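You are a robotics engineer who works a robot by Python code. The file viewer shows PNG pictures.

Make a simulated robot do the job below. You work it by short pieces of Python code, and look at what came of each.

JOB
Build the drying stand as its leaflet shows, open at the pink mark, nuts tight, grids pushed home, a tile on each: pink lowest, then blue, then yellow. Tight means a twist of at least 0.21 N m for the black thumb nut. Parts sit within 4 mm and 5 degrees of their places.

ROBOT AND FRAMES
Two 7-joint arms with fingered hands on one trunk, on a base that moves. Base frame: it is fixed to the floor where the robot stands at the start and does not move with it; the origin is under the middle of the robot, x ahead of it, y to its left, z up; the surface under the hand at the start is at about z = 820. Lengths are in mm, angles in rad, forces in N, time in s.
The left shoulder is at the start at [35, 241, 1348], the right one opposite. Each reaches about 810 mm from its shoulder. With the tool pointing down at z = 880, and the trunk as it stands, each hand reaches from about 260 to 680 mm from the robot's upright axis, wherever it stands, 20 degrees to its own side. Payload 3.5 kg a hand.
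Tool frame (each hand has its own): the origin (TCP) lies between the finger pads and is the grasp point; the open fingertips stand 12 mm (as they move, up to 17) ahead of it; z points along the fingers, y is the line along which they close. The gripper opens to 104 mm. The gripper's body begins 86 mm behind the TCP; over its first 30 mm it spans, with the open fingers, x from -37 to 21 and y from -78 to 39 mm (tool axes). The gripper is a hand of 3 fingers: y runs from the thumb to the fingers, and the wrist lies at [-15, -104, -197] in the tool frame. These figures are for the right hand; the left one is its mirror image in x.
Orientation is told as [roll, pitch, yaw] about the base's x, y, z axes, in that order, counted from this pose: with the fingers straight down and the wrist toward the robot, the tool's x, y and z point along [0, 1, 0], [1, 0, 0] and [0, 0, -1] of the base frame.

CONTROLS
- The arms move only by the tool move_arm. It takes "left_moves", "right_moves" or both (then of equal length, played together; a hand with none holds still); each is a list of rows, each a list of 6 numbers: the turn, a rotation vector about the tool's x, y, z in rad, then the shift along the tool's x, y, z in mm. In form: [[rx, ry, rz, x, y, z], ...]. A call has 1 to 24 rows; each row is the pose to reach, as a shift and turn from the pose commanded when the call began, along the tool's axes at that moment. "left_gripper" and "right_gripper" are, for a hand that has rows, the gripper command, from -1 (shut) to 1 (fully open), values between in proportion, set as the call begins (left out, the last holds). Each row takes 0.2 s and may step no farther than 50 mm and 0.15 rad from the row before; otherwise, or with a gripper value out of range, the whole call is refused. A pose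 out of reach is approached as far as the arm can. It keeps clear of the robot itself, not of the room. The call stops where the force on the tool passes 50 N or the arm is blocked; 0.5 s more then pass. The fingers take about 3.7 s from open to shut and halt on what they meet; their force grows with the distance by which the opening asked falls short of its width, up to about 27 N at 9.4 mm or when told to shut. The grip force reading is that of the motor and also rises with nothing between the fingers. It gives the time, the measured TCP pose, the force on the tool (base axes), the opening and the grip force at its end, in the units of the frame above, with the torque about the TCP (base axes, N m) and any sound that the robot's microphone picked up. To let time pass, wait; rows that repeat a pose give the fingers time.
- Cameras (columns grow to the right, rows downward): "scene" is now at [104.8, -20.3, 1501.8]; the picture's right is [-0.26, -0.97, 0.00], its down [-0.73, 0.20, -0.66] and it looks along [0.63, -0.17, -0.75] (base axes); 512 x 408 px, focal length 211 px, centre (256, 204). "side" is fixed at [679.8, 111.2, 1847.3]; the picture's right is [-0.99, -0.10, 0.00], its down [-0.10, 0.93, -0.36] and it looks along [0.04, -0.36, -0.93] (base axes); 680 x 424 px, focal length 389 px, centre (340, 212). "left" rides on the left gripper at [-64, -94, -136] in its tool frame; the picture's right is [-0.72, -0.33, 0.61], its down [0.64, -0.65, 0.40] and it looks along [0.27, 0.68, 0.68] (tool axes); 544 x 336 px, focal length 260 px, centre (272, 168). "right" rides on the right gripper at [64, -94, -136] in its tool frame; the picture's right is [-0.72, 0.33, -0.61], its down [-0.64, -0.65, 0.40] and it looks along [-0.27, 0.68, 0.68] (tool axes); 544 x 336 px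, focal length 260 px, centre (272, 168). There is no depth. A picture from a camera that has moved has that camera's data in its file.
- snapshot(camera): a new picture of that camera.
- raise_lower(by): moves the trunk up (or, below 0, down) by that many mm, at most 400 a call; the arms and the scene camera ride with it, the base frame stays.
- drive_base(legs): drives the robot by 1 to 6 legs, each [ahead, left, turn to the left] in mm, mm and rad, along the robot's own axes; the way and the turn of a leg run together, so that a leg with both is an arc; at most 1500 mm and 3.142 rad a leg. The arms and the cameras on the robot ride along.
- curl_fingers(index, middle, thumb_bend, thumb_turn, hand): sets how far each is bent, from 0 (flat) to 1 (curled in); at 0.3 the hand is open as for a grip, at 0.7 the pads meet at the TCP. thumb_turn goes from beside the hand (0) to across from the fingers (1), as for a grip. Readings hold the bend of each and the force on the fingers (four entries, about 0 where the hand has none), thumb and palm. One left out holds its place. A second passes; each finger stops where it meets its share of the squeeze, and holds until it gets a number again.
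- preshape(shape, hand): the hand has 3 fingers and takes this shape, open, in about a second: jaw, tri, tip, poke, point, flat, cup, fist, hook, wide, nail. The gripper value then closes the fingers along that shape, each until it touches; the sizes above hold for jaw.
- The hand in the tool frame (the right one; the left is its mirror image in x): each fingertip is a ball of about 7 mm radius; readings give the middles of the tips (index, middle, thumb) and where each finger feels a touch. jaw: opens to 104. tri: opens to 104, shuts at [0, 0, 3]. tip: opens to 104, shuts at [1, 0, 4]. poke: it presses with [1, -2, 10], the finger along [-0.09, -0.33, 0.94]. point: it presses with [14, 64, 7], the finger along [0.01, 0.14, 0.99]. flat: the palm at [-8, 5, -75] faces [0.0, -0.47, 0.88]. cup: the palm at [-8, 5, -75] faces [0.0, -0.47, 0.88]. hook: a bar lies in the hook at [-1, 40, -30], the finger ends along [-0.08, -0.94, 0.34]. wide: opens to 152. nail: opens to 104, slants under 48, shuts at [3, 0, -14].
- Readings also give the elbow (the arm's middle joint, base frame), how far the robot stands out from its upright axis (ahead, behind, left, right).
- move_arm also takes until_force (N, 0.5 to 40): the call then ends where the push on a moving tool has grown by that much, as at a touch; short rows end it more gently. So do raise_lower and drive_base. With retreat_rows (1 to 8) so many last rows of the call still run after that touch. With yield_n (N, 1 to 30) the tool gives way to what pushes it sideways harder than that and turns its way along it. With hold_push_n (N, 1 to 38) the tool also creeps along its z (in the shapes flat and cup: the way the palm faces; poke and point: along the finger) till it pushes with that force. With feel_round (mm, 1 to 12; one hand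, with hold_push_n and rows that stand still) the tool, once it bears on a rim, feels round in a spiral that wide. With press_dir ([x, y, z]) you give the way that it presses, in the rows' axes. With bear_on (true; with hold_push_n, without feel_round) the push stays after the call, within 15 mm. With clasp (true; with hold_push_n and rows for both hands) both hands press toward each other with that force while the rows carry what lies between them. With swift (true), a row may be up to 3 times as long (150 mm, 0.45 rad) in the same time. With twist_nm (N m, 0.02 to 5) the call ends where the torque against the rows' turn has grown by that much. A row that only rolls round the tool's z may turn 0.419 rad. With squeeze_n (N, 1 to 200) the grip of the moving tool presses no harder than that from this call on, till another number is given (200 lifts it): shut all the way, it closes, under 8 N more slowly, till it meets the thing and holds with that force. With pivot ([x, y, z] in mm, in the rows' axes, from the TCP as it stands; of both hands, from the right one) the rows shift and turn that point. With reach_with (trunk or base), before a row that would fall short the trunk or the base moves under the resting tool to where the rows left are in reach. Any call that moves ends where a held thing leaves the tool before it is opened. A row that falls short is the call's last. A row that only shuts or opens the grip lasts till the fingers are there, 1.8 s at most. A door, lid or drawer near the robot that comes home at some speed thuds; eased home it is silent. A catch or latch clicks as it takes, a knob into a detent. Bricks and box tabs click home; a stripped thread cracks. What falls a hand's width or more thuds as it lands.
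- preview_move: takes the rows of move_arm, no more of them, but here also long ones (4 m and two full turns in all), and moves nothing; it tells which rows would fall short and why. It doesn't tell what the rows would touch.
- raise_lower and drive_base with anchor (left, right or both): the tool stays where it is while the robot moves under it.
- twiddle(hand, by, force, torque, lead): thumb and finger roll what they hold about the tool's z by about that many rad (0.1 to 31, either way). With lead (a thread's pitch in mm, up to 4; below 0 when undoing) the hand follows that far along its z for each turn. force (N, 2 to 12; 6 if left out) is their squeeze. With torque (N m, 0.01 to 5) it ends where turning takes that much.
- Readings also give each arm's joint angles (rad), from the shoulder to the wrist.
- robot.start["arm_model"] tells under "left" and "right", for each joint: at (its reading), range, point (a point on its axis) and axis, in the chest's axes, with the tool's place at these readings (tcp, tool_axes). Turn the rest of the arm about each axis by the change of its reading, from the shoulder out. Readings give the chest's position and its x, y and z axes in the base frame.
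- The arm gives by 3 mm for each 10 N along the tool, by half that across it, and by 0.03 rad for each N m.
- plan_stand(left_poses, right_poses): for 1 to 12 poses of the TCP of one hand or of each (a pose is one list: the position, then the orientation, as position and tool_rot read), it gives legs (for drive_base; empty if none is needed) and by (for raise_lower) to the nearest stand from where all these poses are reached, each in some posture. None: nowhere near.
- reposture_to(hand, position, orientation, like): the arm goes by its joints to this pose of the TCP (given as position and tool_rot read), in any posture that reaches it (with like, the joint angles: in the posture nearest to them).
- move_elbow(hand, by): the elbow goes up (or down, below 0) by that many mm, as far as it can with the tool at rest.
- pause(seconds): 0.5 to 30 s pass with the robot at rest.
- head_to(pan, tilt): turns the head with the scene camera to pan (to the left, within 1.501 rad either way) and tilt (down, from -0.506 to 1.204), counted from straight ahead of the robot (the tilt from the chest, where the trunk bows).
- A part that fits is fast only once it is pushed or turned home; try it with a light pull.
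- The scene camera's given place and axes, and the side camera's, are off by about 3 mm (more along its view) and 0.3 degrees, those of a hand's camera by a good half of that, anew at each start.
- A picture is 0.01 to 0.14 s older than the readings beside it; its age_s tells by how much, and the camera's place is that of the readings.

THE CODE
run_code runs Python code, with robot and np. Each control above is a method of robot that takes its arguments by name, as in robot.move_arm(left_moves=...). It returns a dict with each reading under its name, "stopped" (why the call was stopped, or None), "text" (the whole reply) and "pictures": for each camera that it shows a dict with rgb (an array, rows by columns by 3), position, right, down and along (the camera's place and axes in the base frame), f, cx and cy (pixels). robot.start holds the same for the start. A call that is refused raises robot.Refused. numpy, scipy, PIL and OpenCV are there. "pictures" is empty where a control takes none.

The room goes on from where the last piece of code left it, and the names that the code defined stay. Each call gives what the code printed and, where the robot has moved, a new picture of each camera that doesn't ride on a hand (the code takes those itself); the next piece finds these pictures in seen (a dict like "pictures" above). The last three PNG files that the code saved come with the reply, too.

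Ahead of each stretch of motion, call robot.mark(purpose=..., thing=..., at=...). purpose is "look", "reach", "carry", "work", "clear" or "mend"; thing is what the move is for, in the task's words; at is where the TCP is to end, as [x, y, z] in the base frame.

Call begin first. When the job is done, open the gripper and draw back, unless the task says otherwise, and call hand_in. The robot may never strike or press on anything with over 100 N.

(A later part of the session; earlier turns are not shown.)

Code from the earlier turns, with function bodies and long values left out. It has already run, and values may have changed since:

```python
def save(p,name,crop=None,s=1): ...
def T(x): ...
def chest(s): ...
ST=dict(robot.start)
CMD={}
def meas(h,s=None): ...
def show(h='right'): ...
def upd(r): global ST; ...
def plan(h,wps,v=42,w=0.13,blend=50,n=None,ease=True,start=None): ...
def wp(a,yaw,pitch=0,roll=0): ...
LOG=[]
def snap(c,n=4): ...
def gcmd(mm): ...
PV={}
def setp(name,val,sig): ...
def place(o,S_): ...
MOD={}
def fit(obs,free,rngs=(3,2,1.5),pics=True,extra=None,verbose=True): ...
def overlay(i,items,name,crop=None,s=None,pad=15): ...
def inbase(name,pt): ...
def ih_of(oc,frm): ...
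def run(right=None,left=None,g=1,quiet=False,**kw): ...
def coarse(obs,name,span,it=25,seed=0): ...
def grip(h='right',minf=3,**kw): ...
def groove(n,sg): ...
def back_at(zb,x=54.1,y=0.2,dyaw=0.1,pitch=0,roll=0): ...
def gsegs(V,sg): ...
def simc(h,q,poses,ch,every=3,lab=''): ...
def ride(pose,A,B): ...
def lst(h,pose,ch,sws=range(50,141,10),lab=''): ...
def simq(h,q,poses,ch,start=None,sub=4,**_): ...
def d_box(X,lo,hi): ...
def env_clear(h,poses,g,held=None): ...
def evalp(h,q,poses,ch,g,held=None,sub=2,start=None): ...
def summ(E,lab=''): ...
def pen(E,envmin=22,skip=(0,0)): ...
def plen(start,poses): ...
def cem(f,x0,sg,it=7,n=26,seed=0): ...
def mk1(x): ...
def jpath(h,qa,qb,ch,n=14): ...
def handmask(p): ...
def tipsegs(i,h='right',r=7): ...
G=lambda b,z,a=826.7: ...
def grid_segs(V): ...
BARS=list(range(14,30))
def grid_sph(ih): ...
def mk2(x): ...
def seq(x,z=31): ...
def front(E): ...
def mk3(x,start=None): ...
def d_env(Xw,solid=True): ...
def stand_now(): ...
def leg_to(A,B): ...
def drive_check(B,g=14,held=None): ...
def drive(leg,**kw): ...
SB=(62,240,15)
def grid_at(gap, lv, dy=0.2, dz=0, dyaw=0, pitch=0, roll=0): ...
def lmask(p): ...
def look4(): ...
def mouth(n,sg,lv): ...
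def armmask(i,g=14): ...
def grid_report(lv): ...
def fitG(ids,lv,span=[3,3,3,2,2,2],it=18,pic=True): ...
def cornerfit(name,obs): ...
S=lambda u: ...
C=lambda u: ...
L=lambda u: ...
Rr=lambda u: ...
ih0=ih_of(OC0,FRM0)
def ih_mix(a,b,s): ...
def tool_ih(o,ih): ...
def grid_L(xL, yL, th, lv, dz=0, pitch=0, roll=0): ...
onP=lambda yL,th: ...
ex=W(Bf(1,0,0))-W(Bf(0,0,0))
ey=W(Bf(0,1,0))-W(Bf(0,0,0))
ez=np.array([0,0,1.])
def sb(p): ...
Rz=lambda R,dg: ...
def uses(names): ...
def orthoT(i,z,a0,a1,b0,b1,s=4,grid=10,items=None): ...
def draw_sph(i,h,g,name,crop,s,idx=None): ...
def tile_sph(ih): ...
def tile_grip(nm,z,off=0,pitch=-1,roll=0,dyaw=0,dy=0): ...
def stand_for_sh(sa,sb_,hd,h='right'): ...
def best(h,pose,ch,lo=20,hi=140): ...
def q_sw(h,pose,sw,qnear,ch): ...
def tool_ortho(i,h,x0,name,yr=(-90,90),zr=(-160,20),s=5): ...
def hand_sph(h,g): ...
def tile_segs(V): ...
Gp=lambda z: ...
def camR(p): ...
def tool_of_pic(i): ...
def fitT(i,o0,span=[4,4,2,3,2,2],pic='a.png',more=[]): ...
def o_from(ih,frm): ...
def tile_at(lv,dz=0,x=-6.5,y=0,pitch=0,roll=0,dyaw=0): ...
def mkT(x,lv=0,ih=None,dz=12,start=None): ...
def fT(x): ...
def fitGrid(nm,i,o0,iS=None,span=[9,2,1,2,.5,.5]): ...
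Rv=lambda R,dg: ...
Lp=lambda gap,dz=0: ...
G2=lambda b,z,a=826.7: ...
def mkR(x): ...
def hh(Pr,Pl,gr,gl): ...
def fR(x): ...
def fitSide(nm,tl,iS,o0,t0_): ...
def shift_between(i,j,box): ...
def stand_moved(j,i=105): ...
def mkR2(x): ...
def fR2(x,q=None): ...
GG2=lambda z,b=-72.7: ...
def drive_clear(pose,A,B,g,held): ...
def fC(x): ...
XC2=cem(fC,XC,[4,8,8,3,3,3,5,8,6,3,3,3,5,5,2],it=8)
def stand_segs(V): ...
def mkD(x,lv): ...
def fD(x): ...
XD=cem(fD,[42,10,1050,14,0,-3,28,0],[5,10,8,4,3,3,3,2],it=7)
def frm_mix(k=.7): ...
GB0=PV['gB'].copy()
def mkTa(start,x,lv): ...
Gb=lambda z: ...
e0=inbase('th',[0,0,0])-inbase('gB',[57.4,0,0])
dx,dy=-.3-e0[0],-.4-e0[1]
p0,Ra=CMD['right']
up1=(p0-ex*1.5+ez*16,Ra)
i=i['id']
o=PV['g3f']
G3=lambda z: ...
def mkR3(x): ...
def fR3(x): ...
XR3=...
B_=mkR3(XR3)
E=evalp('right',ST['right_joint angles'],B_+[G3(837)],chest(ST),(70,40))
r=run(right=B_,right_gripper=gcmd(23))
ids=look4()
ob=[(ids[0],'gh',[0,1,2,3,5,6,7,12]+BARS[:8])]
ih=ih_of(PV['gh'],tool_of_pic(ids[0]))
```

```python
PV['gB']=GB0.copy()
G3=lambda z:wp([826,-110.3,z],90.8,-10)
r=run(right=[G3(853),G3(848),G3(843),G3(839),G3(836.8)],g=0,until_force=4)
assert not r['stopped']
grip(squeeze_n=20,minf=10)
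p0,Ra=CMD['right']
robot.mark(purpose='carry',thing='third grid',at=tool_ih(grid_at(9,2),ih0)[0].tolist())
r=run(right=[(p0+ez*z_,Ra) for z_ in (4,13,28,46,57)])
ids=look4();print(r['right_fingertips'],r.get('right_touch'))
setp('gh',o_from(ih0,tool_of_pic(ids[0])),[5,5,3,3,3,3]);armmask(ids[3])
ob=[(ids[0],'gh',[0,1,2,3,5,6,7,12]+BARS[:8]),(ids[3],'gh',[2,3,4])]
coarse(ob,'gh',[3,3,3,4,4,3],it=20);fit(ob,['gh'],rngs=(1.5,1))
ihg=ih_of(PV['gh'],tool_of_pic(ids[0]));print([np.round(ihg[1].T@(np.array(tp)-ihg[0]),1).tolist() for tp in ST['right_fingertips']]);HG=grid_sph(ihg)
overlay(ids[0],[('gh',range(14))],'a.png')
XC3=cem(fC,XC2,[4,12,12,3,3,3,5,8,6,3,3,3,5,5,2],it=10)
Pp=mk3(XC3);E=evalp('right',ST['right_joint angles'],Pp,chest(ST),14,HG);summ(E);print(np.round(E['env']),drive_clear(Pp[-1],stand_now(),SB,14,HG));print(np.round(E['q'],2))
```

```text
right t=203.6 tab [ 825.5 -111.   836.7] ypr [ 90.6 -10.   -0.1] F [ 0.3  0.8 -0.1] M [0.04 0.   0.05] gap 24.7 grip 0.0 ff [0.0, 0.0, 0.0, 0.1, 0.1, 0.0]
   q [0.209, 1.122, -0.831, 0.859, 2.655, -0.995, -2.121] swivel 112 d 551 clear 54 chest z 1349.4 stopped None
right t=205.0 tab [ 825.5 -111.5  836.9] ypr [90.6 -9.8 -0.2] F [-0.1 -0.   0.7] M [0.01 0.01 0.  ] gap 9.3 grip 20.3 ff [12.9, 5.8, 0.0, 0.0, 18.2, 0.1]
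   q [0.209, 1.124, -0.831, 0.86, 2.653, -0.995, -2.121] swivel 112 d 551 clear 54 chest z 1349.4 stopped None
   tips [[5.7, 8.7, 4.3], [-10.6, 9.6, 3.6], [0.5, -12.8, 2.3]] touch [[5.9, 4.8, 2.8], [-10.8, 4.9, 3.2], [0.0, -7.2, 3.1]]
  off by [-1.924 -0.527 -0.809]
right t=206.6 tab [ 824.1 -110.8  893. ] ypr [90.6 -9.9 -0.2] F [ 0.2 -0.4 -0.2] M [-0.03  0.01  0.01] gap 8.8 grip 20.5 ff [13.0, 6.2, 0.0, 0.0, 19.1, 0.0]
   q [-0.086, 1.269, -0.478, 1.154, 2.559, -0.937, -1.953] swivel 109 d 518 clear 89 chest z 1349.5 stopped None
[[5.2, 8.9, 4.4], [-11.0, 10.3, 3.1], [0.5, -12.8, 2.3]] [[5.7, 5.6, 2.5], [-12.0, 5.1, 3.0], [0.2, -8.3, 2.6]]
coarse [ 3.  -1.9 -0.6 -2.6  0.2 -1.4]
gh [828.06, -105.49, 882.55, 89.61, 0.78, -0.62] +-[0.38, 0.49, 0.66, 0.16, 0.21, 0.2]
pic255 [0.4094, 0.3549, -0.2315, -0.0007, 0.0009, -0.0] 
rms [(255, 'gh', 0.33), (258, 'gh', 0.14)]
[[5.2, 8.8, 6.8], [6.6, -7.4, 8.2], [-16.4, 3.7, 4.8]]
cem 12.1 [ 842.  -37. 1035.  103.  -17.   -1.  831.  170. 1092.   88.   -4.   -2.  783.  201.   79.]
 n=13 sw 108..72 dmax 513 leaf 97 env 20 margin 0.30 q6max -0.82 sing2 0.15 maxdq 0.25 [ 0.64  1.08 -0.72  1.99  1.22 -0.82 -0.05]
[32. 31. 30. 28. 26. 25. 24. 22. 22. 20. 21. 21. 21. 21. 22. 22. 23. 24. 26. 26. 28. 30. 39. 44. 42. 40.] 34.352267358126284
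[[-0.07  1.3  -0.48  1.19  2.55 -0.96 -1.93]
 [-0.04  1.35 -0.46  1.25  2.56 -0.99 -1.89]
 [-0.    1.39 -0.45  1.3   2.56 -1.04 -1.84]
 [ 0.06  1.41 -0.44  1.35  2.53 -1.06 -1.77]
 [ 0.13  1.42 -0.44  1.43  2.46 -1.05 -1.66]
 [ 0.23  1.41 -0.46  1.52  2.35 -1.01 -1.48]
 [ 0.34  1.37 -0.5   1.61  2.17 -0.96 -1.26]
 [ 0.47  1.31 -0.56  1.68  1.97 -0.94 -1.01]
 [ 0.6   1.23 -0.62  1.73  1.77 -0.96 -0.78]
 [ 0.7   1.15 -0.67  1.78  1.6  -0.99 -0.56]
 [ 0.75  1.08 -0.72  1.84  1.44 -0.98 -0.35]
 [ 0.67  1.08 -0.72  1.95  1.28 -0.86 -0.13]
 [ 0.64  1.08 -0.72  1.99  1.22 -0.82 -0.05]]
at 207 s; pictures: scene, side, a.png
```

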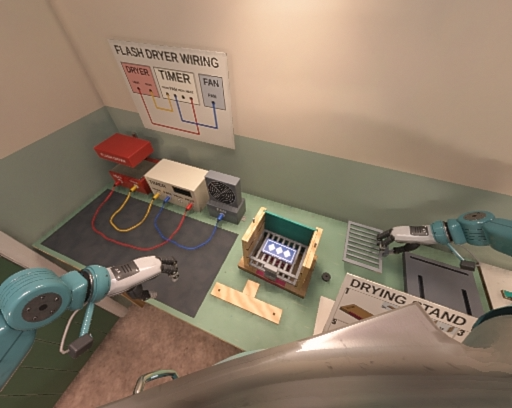

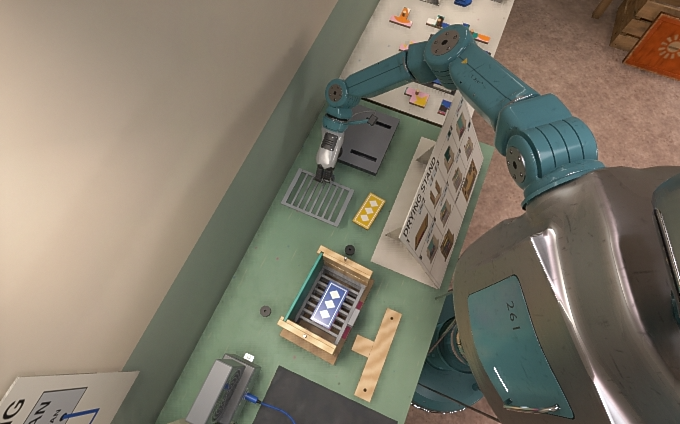

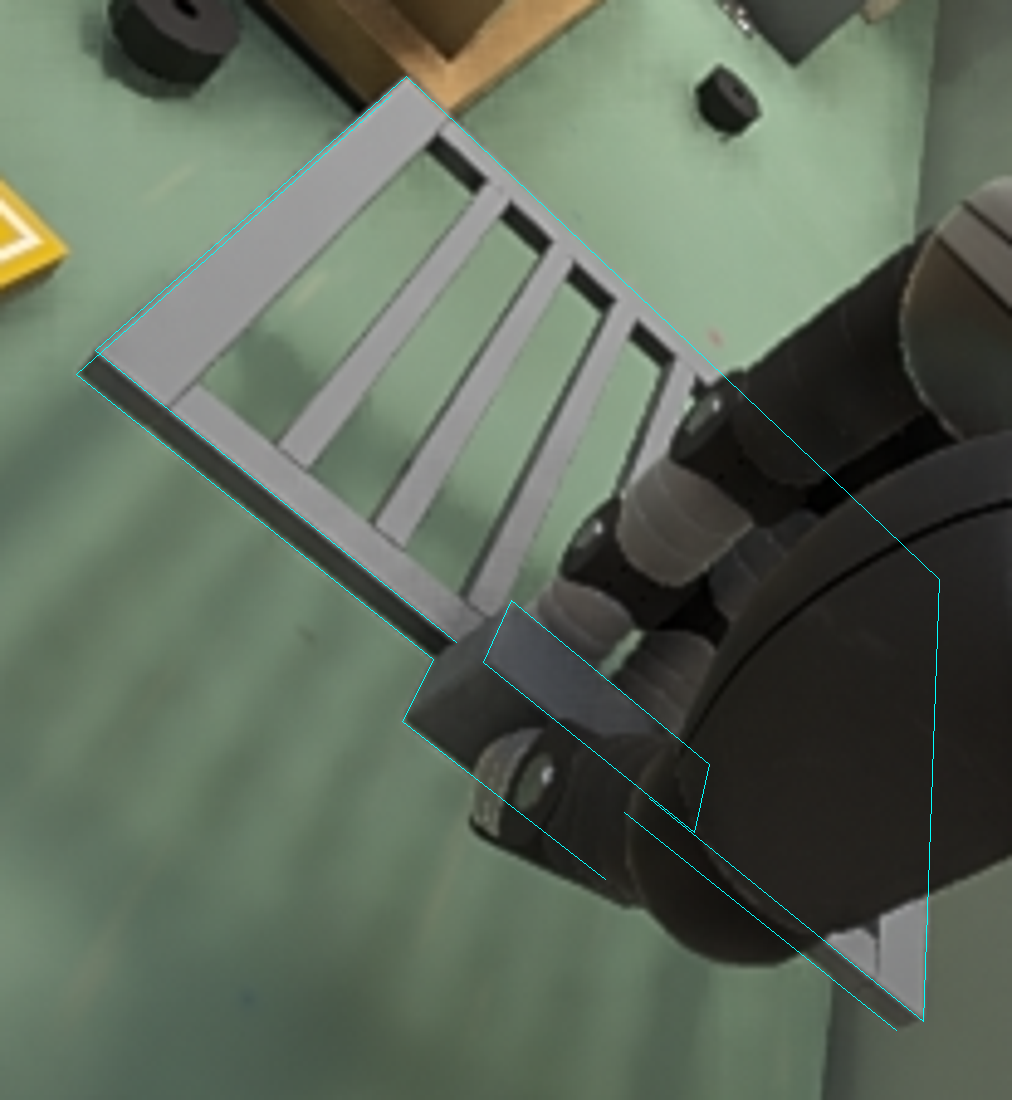

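```python
r=run(right=Pp);print(r['right_fingertips'])
leg,cl=drive_check(SB,14,HG);assert cl>18 and not r['stopped']
drive(leg)
ids=look4();armmask(ids[3]);armmask(ids[2])
setp('gh',o_from(ihg,tool_of_pic(ids[0])),[5,5,3,3,3,3])
ob=[(ids[0],'gh',[0,1,2,3,5,6,7,12]+BARS[:8]),(ids[3],'gh',[2,3,4]),(ids[2],'gh',[2,3,4])]
coarse(ob,'gh',[3,3,3,4,5,3],it=15);fit(ob,['gh'],rngs=(1.5,1))
ihg=ih_of(PV['gh'],tool_of_pic(ids[0]));print([np.round(ihg[1].T@(np.array(tp)-ihg[0]),1).tolist() for tp in ST['right_fingertips']]);HG=grid_sph(ihg)
overlay(ids[0],[('gh',range(14))],'a.png')
lv=2
XD2=cem(fD,XD,[5,10,6,4,3,3,3,2],it=7)
Pd=mkD(XD2,lv);push=[tool_ih(grid_at(-g_,lv),ihg) for g_ in (20,60,90,118)]
E=evalp('right',ST['right_joint angles'],Pd,chest(ST),14,HG);summ(E);print(np.round(E['env']))
E=evalp('right',ST['right_joint angles'],Pd+push,chest(ST),14);summ(E)
```

```text
right t=209.6 tab [ 782.6  202.  1075.9] ypr [ 79.  -12.    0.3] F [ 0.2 -0.7 -0.1] M [-0.03  0.   -0.01] gap 8.8 grip 20.1 ff [12.4, 7.2, 0.0, 0.0, 19.2, 0.0]
   q [0.611, 1.073, -0.682, 1.995, 1.216, -0.838, -0.052] swivel 71 d 363 clear 92 chest z 1348.3 stopped None
[[5.2, 8.9, 4.4], [-11.0, 10.3, 3.1], [-0.5, -12.9, 1.7]]
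drive [271.  107.2  36.9] -> (62, 240, 15) [-130.56  212.16   -0.38] {'right': 34, 'left': 178, 'arm': 69}
stand [ 59.3 239.9  15. ] None
right t=211.8 tab [ 569.3  136.4 1075.8] ypr [ 57.2 -11.9   0.3] F [-0.3  0.4 -1.3] M [-0.05  0.04  0.01] gap 8.8 grip 19.9 ff [12.5, 6.9, 0.1, 0.1, 19.2, 0.0]
   q [0.611, 1.073, -0.682, 1.993, 1.22, -0.838, -0.058] swivel 71 d 364 clear 122 chest z 1348.0 stopped None
coarse [ 0.1  0.5 -0.2  2.1  0.4  0.2]
gh [576.44, 139.0, 1066.33, 58.04, -1.48, -0.4] +-[0.34, 0.35, 0.65, 0.14, 0.2, 0.18]
pic259 [0.6223, 0.3292, 0.326, -0.0005, 0.0012, -0.0003] 
pic261 [0.0946, -0.0759, 0.0051, 0.0004, 0.0005, 0.0001] 
rms [(259, 'gh', 0.14), (262, 'gh', 0.33), (261, 'gh', 0.11)]
[[4.1, 9.3, 7.7], [5.0, -6.9, 9.0], [-17.9, 3.9, 6.3]]
cem 8.0 [  19.   85. 1030.   16.   -5.   -4.   33.    3.]
 n=13 sw 70..30 dmax 354 leaf 126 env 1 margin 0.26 q6max -0.85 sing2 0.52 maxdq 0.24 [ 0.32  0.31 -0.9   2.03 -0.39 -1.72  1.23]
[38. 38. 40. 43. 46. 45. 44. 42. 40. 38. 36. 33. 31. 29. 28. 27. 24. 23. 24. 25. 21. 18. 17. 11.  6.  2.]
 n=17 sw 70..38 dmax 429 leaf 126 env 53 margin 0.26 q6max -0.85 sing2 0.52 maxdq 0.24 [ 0.54  0.35 -0.76  1.69 -0.14 -1.42  1.1 ]
at 212 s; pictures: scene, side, a.png
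```

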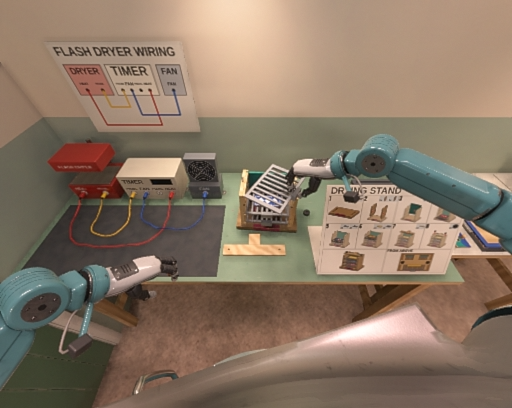

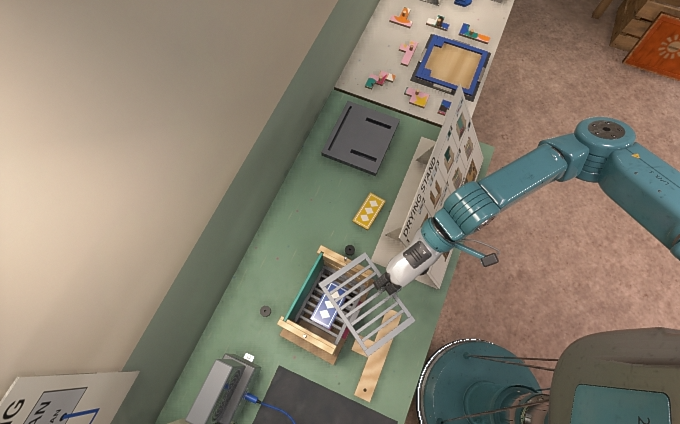

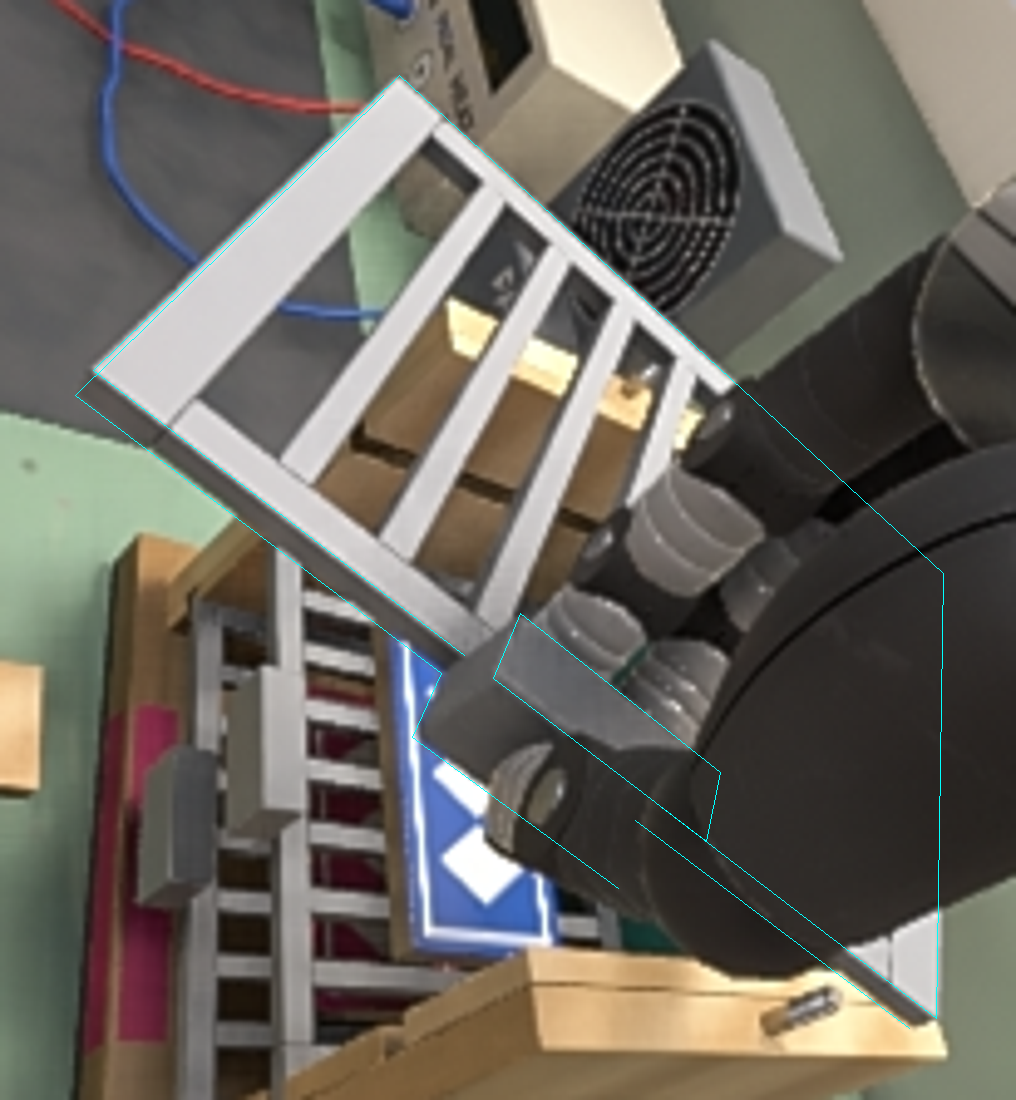

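```python
Pd=mkD(np.array([32,58,1040,13,-5,-4,32,-1]),lv)
E=evalp('right',ST['right_joint angles'],Pd,chest(ST),14,HG);summ(E);print(np.round(E['env']));assert E['mg'].min()>.1 and E['env'][:-5].min()>20
r=run(right=Pd);print(r['right_fingertips'],T(meas('right')[0]-CMD['right'][0]))
ids=look4();setp('gh',o_from(ihg,tool_of_pic(ids[0])),[10,10,10,3,3,3])
fitG(ids,lv,span=[3,3,3,3,3,2],it=22)
```

```text
n=14 sw 70..31 dmax 354 leaf 126 env 1 margin 0.19 q6max -0.85 sing2 0.51 maxdq 0.22 [ 0.33  0.32 -0.91  2.03 -0.38 -1.72  1.24]
[38. 39. 41. 43. 47. 49. 49. 48. 47. 46. 45. 44. 44. 43. 43. 43. 43. 43. 40. 37. 34. 30. 23. 23. 18. 10.  6.  2.]
right t=215.0 tab [493.  226.9 968.9] ypr [ -8.9 -10.4   0.5] F [ 0.6  0.5 -1. ] M [0.   0.02 0.01] gap 8.8 grip 19.7 ff [12.4, 6.9, 0.0, 0.1, 19.2, 0.0]
   q [0.325, 0.307, -0.908, 2.028, -0.393, -1.726, 1.234] swivel 31 d 356 clear 205 chest z 1348.1 stopped None
[[5.2, 8.9, 4.4], [-11.0, 10.3, 3.1], [-0.5, -12.9, 1.7]] [ 0.387  0.126 -0.139]
coarse [-0.   1.3  0.   0.1 -0.5 -0.1]
gh [498.52, 221.93, 958.48, -7.97, -0.2, -0.4] +-[0.22, 0.14, 0.26, 0.1, 0.14, 0.11]
pic263 [0.663, 0.4432, 0.813, -0.0003, 0.0015, -0.0006] 
pic264 [-0.1788, -0.1566, 0.3898, -0.002, -0.0, 0.0003] 
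pic265 [-0.0114, -0.1016, 0.0349, 0.0005, 0.0, -0.0] 
rms [(263, 'gh', 0.16), (264, 'gh', 0.19), (265, 'gh', 0.19), (266, 'gh', 0.13), (263, 'sLf', 0.09), (263, 'mat', 0.08), (264, 'sLf', 0.08), (264, 'sRf', 0.18), (264, 'bar', 0.36), (264, 'gR', 0.32), (265, 'base', 0.16), (265, 'sLf', 0.2), (265, 'sRf', 0.16), (265, 'bar', 0.4)]
rearL [-6.3 -2.  -0.6] rearR [-17.   -1.6   0.6] front [-126.2    5.7   -0.4] yaw -3.71 pitch -0.20 roll -0.40
at 215 s; pictures: scene, side, a.png, b.png
```

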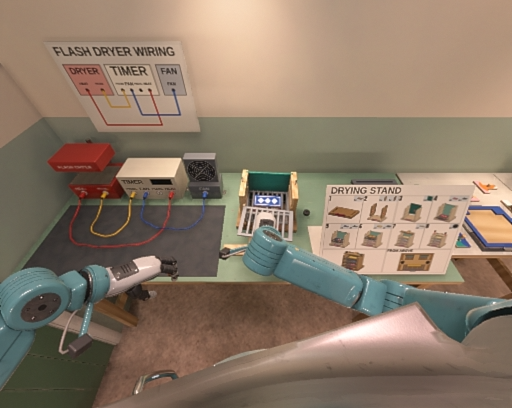

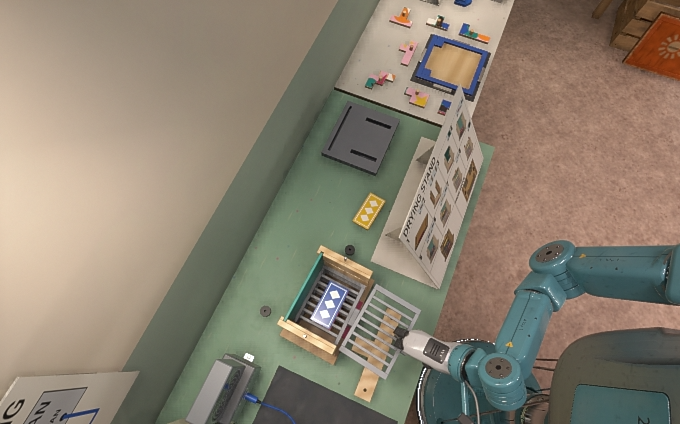

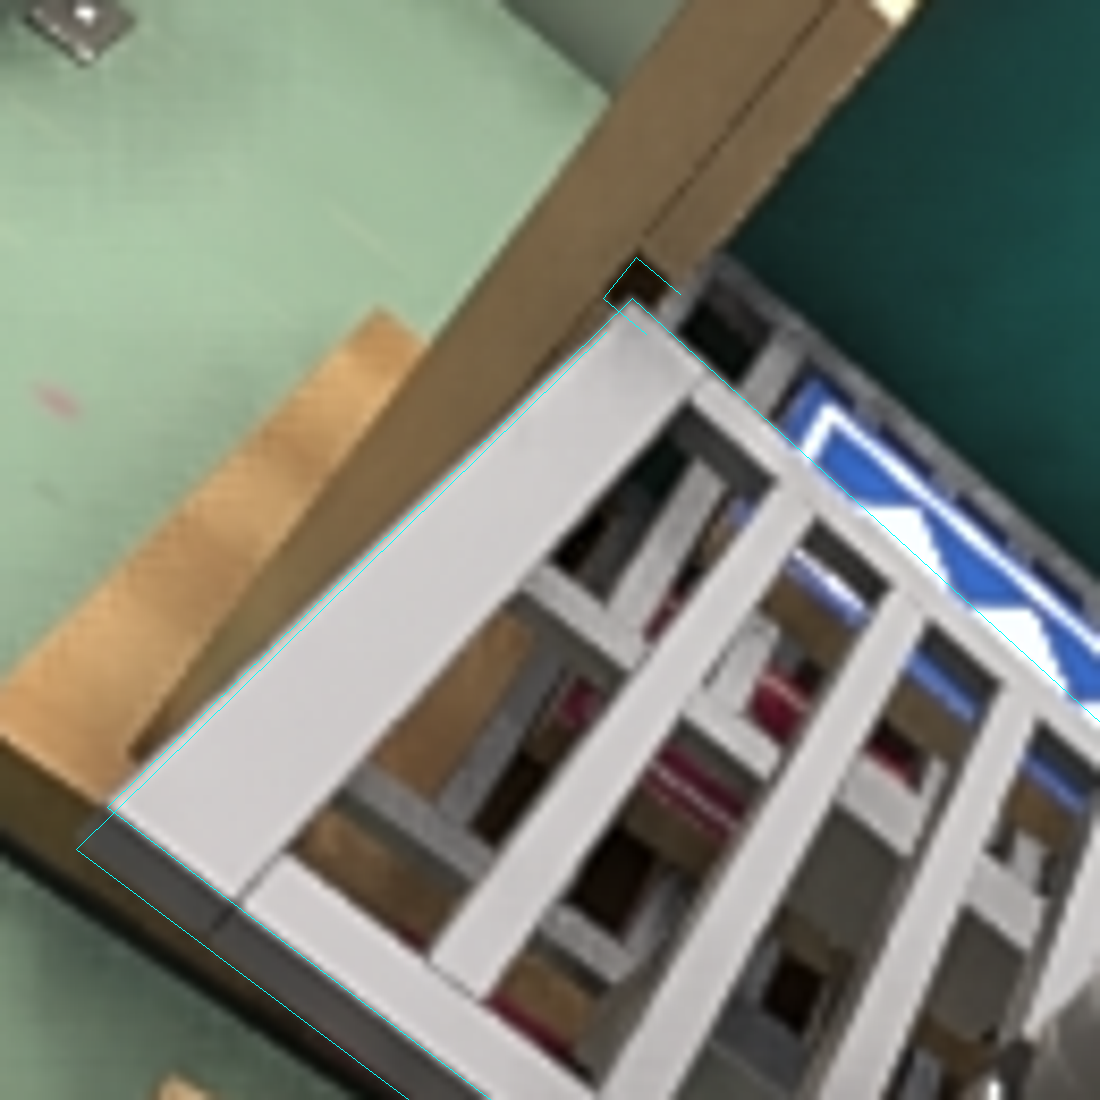

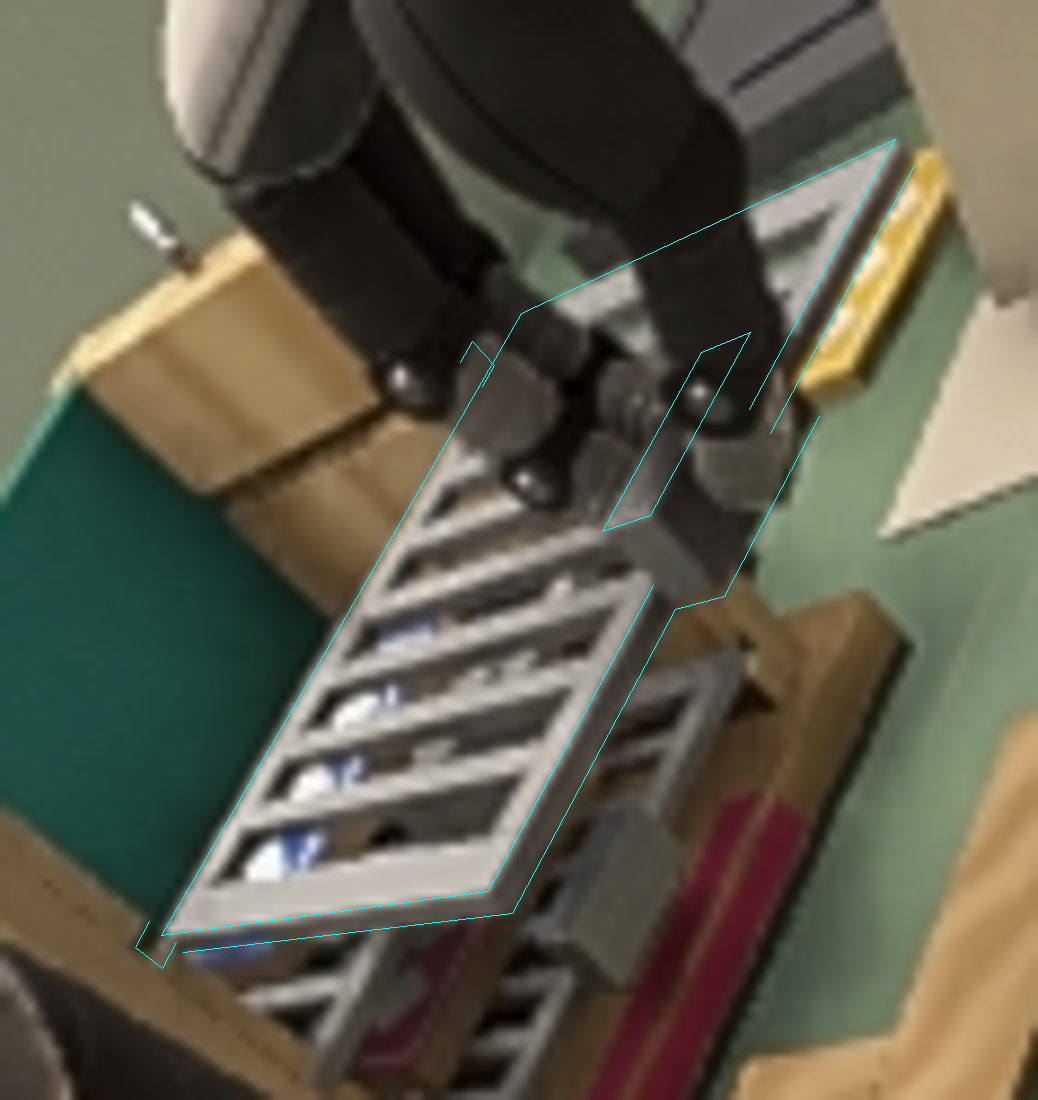

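```python
oc=PV['gh'].copy();oc[4]=-0.15;oc[5]=-0.28;ih1=ih_of(oc,CMD['right'])
os_=[grid_L(x_,80.7,-3.5,lv,dz=0) for x_ in (-69.3,-66.8,-64.3,-62,-60)]
robot.mark(purpose='work',thing='third grid into the top groove',at=tool_ih(grid_at(-117,lv),ih1)[0].tolist())
r=run(right=[tool_ih(o,ih1) for o in os_],g=0);print(r['right_fingertips'],T(meas('right')[0]-CMD['right'][0]))
ids=look4();setp('gh',os_[-1],[10,10,10,3,3,3]);fitG(ids,lv,span=[3,3,3,4,2,2],it=18)
```

```text
right t=216.4 tab [505.1 224.3 970. ] ypr [ -8.5 -10.3   1. ] F [-0.2  0.3 -0.4] M [ 0.04  0.07 -0.01] gap 8.8 grip 19.4 ff [12.5, 7.0, 0.0, 0.0, 19.3, 0.0]
   q [0.349, 0.328, -0.892, 2.016, -0.349, -1.7, 1.234] swivel 33 d 359 clear 200 chest z 1347.6 stopped None
[[5.2, 8.9, 4.4], [-11.0, 10.3, 3.1], [-0.5, -12.9, 1.7]] [ 0.932 -0.864  0.489]
coarse [ 0.6  0.4  2.3  0.1  0.1 -0.5]
gh [510.95, 219.91, 960.33, -7.39, -0.07, -0.16] +-[0.23, 0.15, 0.26, 0.1, 0.14, 0.12]
pic267 [-0.1733, 0.4569, 1.0046, -0.0008, 0.0, -0.001] 
pic268 [-0.2247, -0.1221, 0.4073, -0.0015, -0.0004, 0.0] 
pic269 [-0.0151, -0.0687, 0.0251, 0.0003, 0.0001, 0.0003] 
rms [(267, 'gh', 0.17), (268, 'gh', 0.15), (269, 'gh', 0.17), (270, 'gh', 0.13), (267, 'sLf', 0.26), (267, 'mat', 0.06), (268, 'sLf', 0.13), (268, 'sRf', 0.16), (268, 'bar', 0.29), (268, 'gR', 0.31), (269, 'base', 0.11), (269, 'sLf', 0.23), (269, 'sRf', 0.21), (269, 'bar', 0.68)]
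rearL [ 5.5 -1.8  1.4] rearR [-3.5 -1.6  1.8] front [-113.6    4.6    1.5] yaw -3.13 pitch -0.07 roll -0.16
at 216 s; pictures: scene, side, a.png, b.png
```

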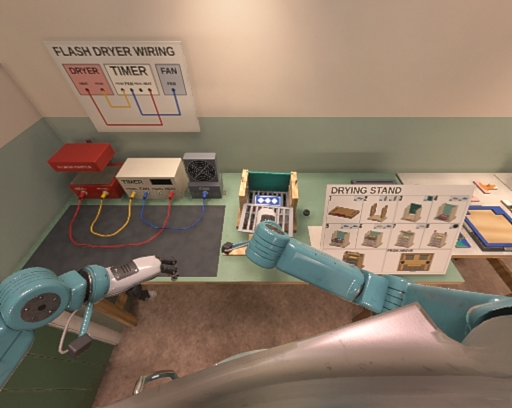

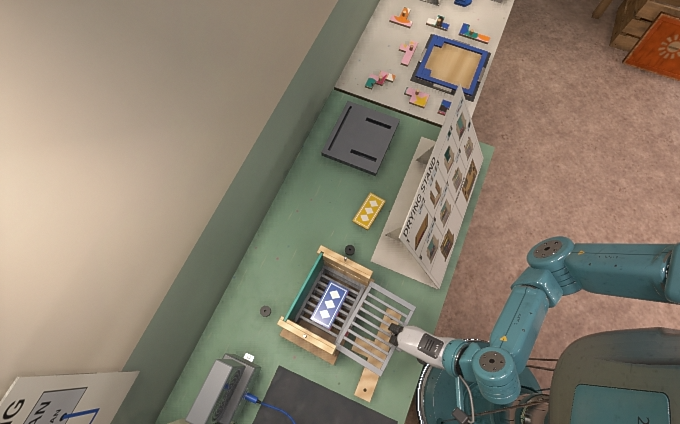

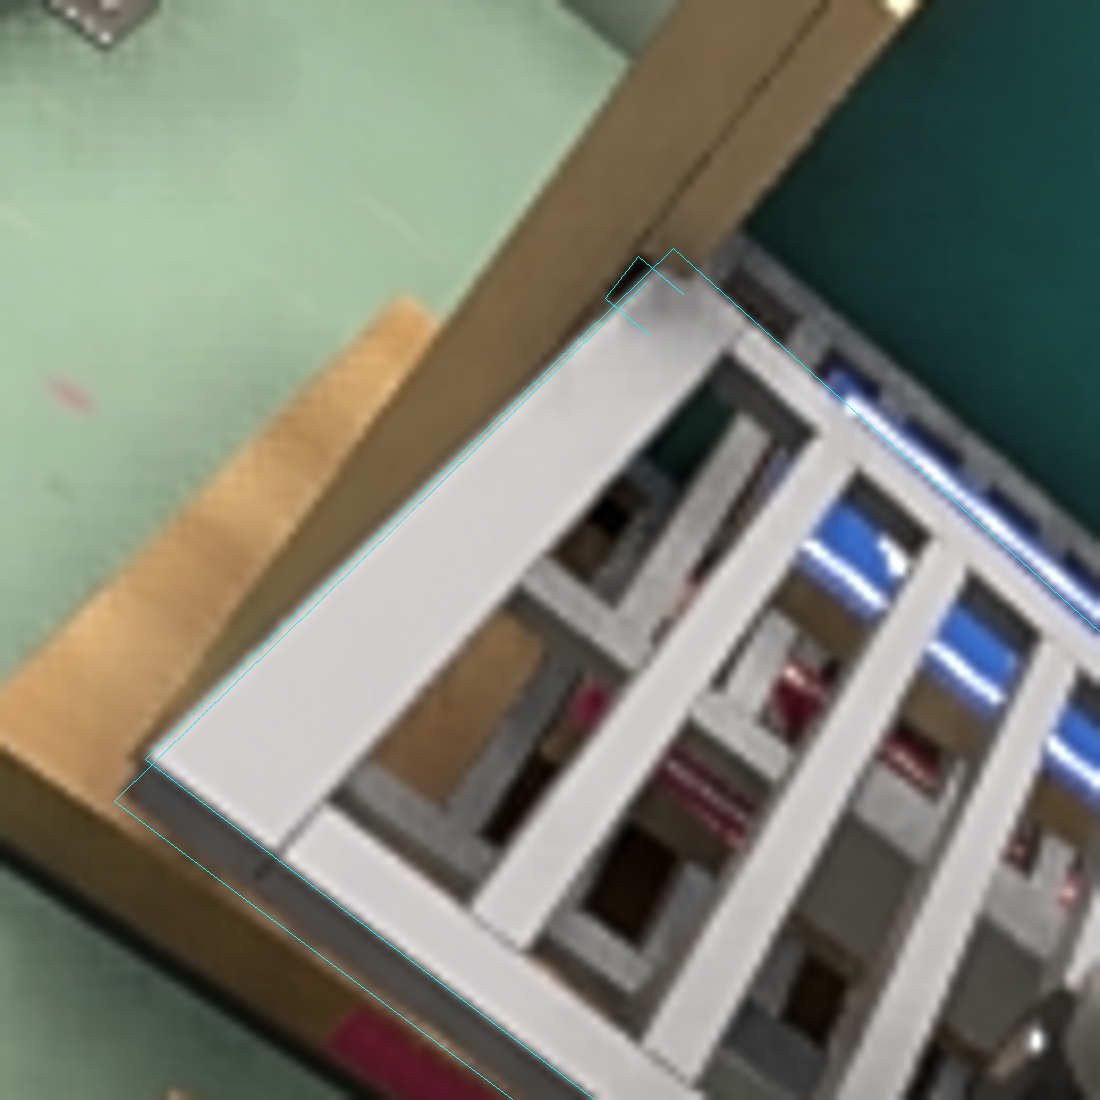

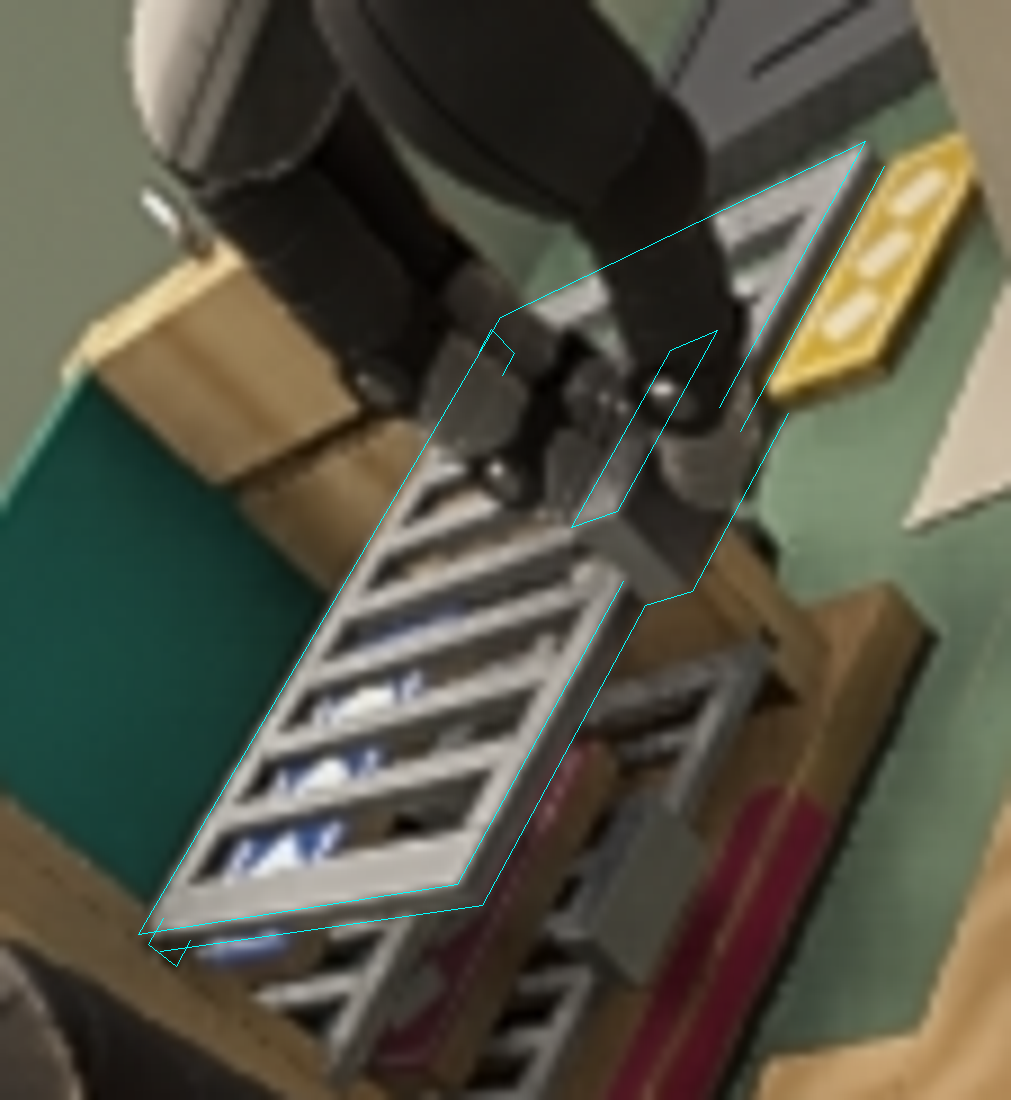

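```python
oc=PV['gh'].copy();oc[2]-=0.8;ih1=ih_of(oc,frm_mix(.3))
os_=[grid_L(-59.3,83.5,-2.6,lv),grid_L(-58.8,85,-2.0,lv),grid_L(-58,85,-1.2,lv),grid_L(-57,84.8,-.5,lv)]
r=run(right=[tool_ih(o,ih1) for o in os_],g=0);print(r['right_fingertips'],T(meas('right')[0]-CMD['right'][0]))
ids=look4();setp('gh',os_[-1],[10,10,10,3,3,3]);fitG(ids,lv,span=[3,3,3,5,2,2],it=18,pic=False)
save(LOG[ids[3]],'a.png',crop=(260,230,440,400),s=6)
```

```text
right t=217.5 tab [510.3 222.3 969.9] ypr [ -6.1 -10.    0.9] F [-0.2  0.  -0.7] M [0.02 0.05 0.01] gap 8.8 grip 19.8 ff [12.5, 6.9, 0.0, 0.0, 19.1, 0.0]
   q [0.353, 0.353, -0.878, 2.021, -0.311, -1.662, 1.206] swivel 34 d 358 clear 199 chest z 1347.6 stopped None
[[5.2, 8.9, 4.4], [-11.0, 10.3, 3.1], [-0.5, -12.9, 1.7]] [ 0.068 -0.168  0.929]
coarse [-1.   1.5  0.  -0.6 -0.3  0.3]
gh [516.17, 218.1, 959.16, -5.35, -0.24, 0.11] +-[0.23, 0.14, 0.26, 0.1, 0.14, 0.12]
pic271 [0.8918, 0.2423, 0.2908, -0.0006, 0.001, -0.0007] 
pic272 [0.0097, 0.0703, 0.3431, -0.002, -0.0006, 0.0012] 
pic273 [0.0346, -0.0901, 0.117, 0.0006, 0.0, 0.0001] 
rms [(271, 'gh', 0.23), (272, 'gh', 0.19), (273, 'gh', 0.16), (274, 'gh', 0.1), (271, 'sLf', 0.69), (271, 'mat', 0.06), (272, 'sLf', 0.12), (272, 'sRf', 0.17), (272, 'bar', 0.47), (272, 'gR', 0.28), (273, 'base', 0.15), (273, 'sLf', 0.22), (273, 'sRf', 0.15)]
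rearL [8.1 1.  0.9] rearR [4.9 1.  0.6] front [-108.3    3.2    0.3] yaw -1.09 pitch -0.24 roll 0.11
at 218 s; pictures: scene, side, a.png
```

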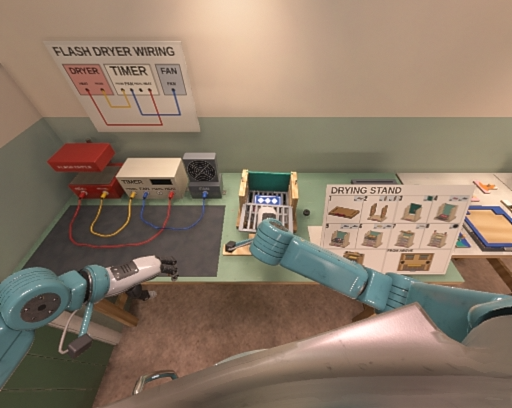

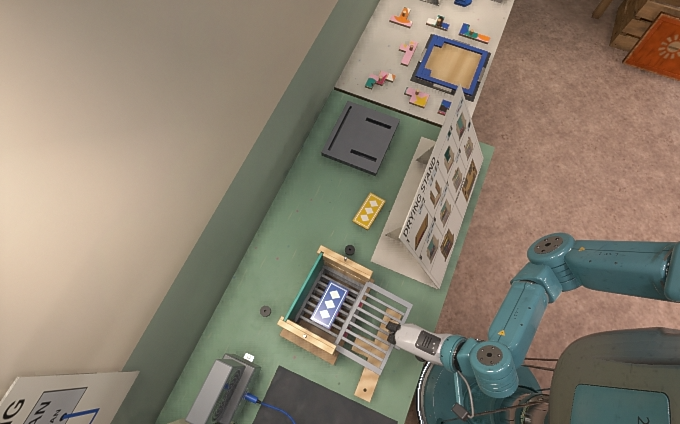

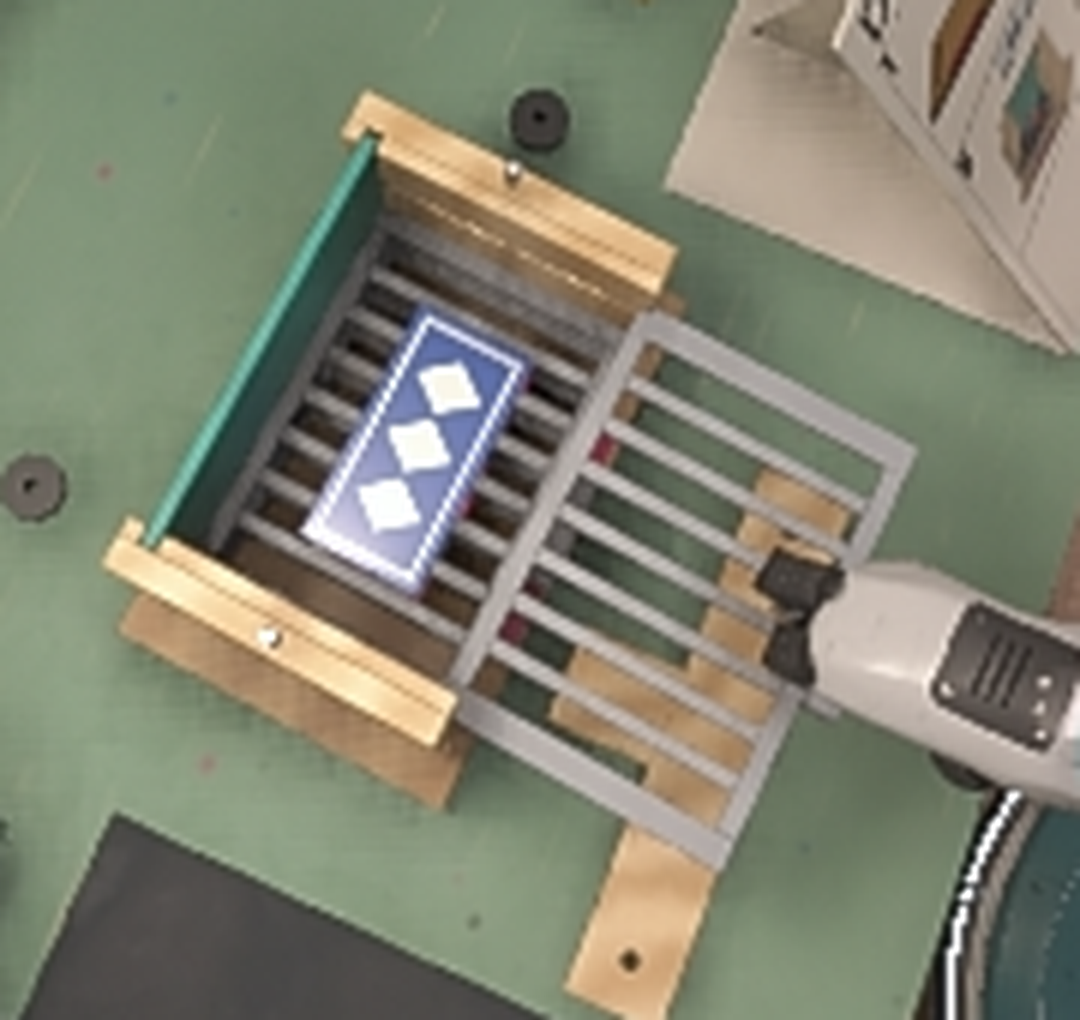

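```python
p0,Ra=CMD['right']
xs=[3,8,15,25,35,45,55,65,75,85,94,100,104,107,109,110.5,112,113.5]
r=run(right=[(p0+ex*x_-ey*min(2.6,x_*.3)-ez*min(.4,x_*.05),Ra) for x_ in xs],g=0,until_force=3.2)
print(r['right_fingertips'],sb(meas('right')[0]))
ids=look4();setp('gh',grid_at(-6.5-(meas('right')[0]-p0)@ex,lv),[10,10,10,3,3,3]);fitG(ids,lv,span=[6,1,1,1,1,1],it=10)
overlay(ids[3],[('gh',range(9)),'std'],'c.png')
setp('std',[0,0,0],[3,3,2]);fit([(ids[3],'std',None)],['std'],rngs=(1.5,1),verbose=False);print(PV['std'])
```

```text
right t=223.5 tab [620.7 210.6 969.3] ypr [-6.2 -9.9  1. ] F [-1.1 -0.4 -0.3] M [0.02 0.06 0.  ] gap 8.8 grip 20.0 ff [11.7, 6.7, 0.0, 0.1, 19.0, 0.0]
   q [0.538, 0.346, -0.761, 1.688, -0.138, -1.429, 1.119] swivel 39 d 429 clear 136 chest z 1348.3 stopped stopped in row 18 (right hand): the force on the tool changed by as much as was asked; the commanded pose now lies on the row's line, as far along as the tool got
[[5.2, 8.9, 4.4], [-11.0, 10.3, 3.1], [-0.5, -12.9, 1.7]] [-68.534   3.663 128.057]
coarse [-0.5  1.  -0.7  0.7  0.2 -0.2]
gh [625.9, 206.97, 959.06, -4.26, 0.14, -0.82] +-[0.26, 0.16, 0.28, 0.11, 0.16, 0.15]
pic275 [1.225, 0.4795, 0.1685, -0.0006, 0.0011, 0.0027] 
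pic276 [-0.1296, 0.159, 0.3547, -0.0018, -0.0, -0.0003] 
pic277 [0.0068, 0.0286, -0.0666, -0.0004, -0.0001, 0.0001] 
rms [(275, 'gh', 0.24), (276, 'gh', 0.17), (277, 'gh', 0.16), (278, 'gh', 0.24), (275, 'sLf', 0.44), (275, 'gR', 0.22), (275, 'mat', 0.43), (276, 'sLf', 0.4), (276, 'sRf', 0.1), (276, 'bar', 0.47), (276, 'gR', 0.22), (277, 'base', 0.1), (277, 'sLf', 0.27), (277, 'sRf', 0.08), (277, 'bar', 0.49)]
rearL [116.7   0.1  -1.3] rearR [116.7   0.2   1.1] front [1.9 0.2 0.2] yaw -0.01 pitch 0.14 roll -0.82
[ 0.056 -0.035  0.037]
at 223 s; pictures: scene, side, a.png, b.png, c.png
```

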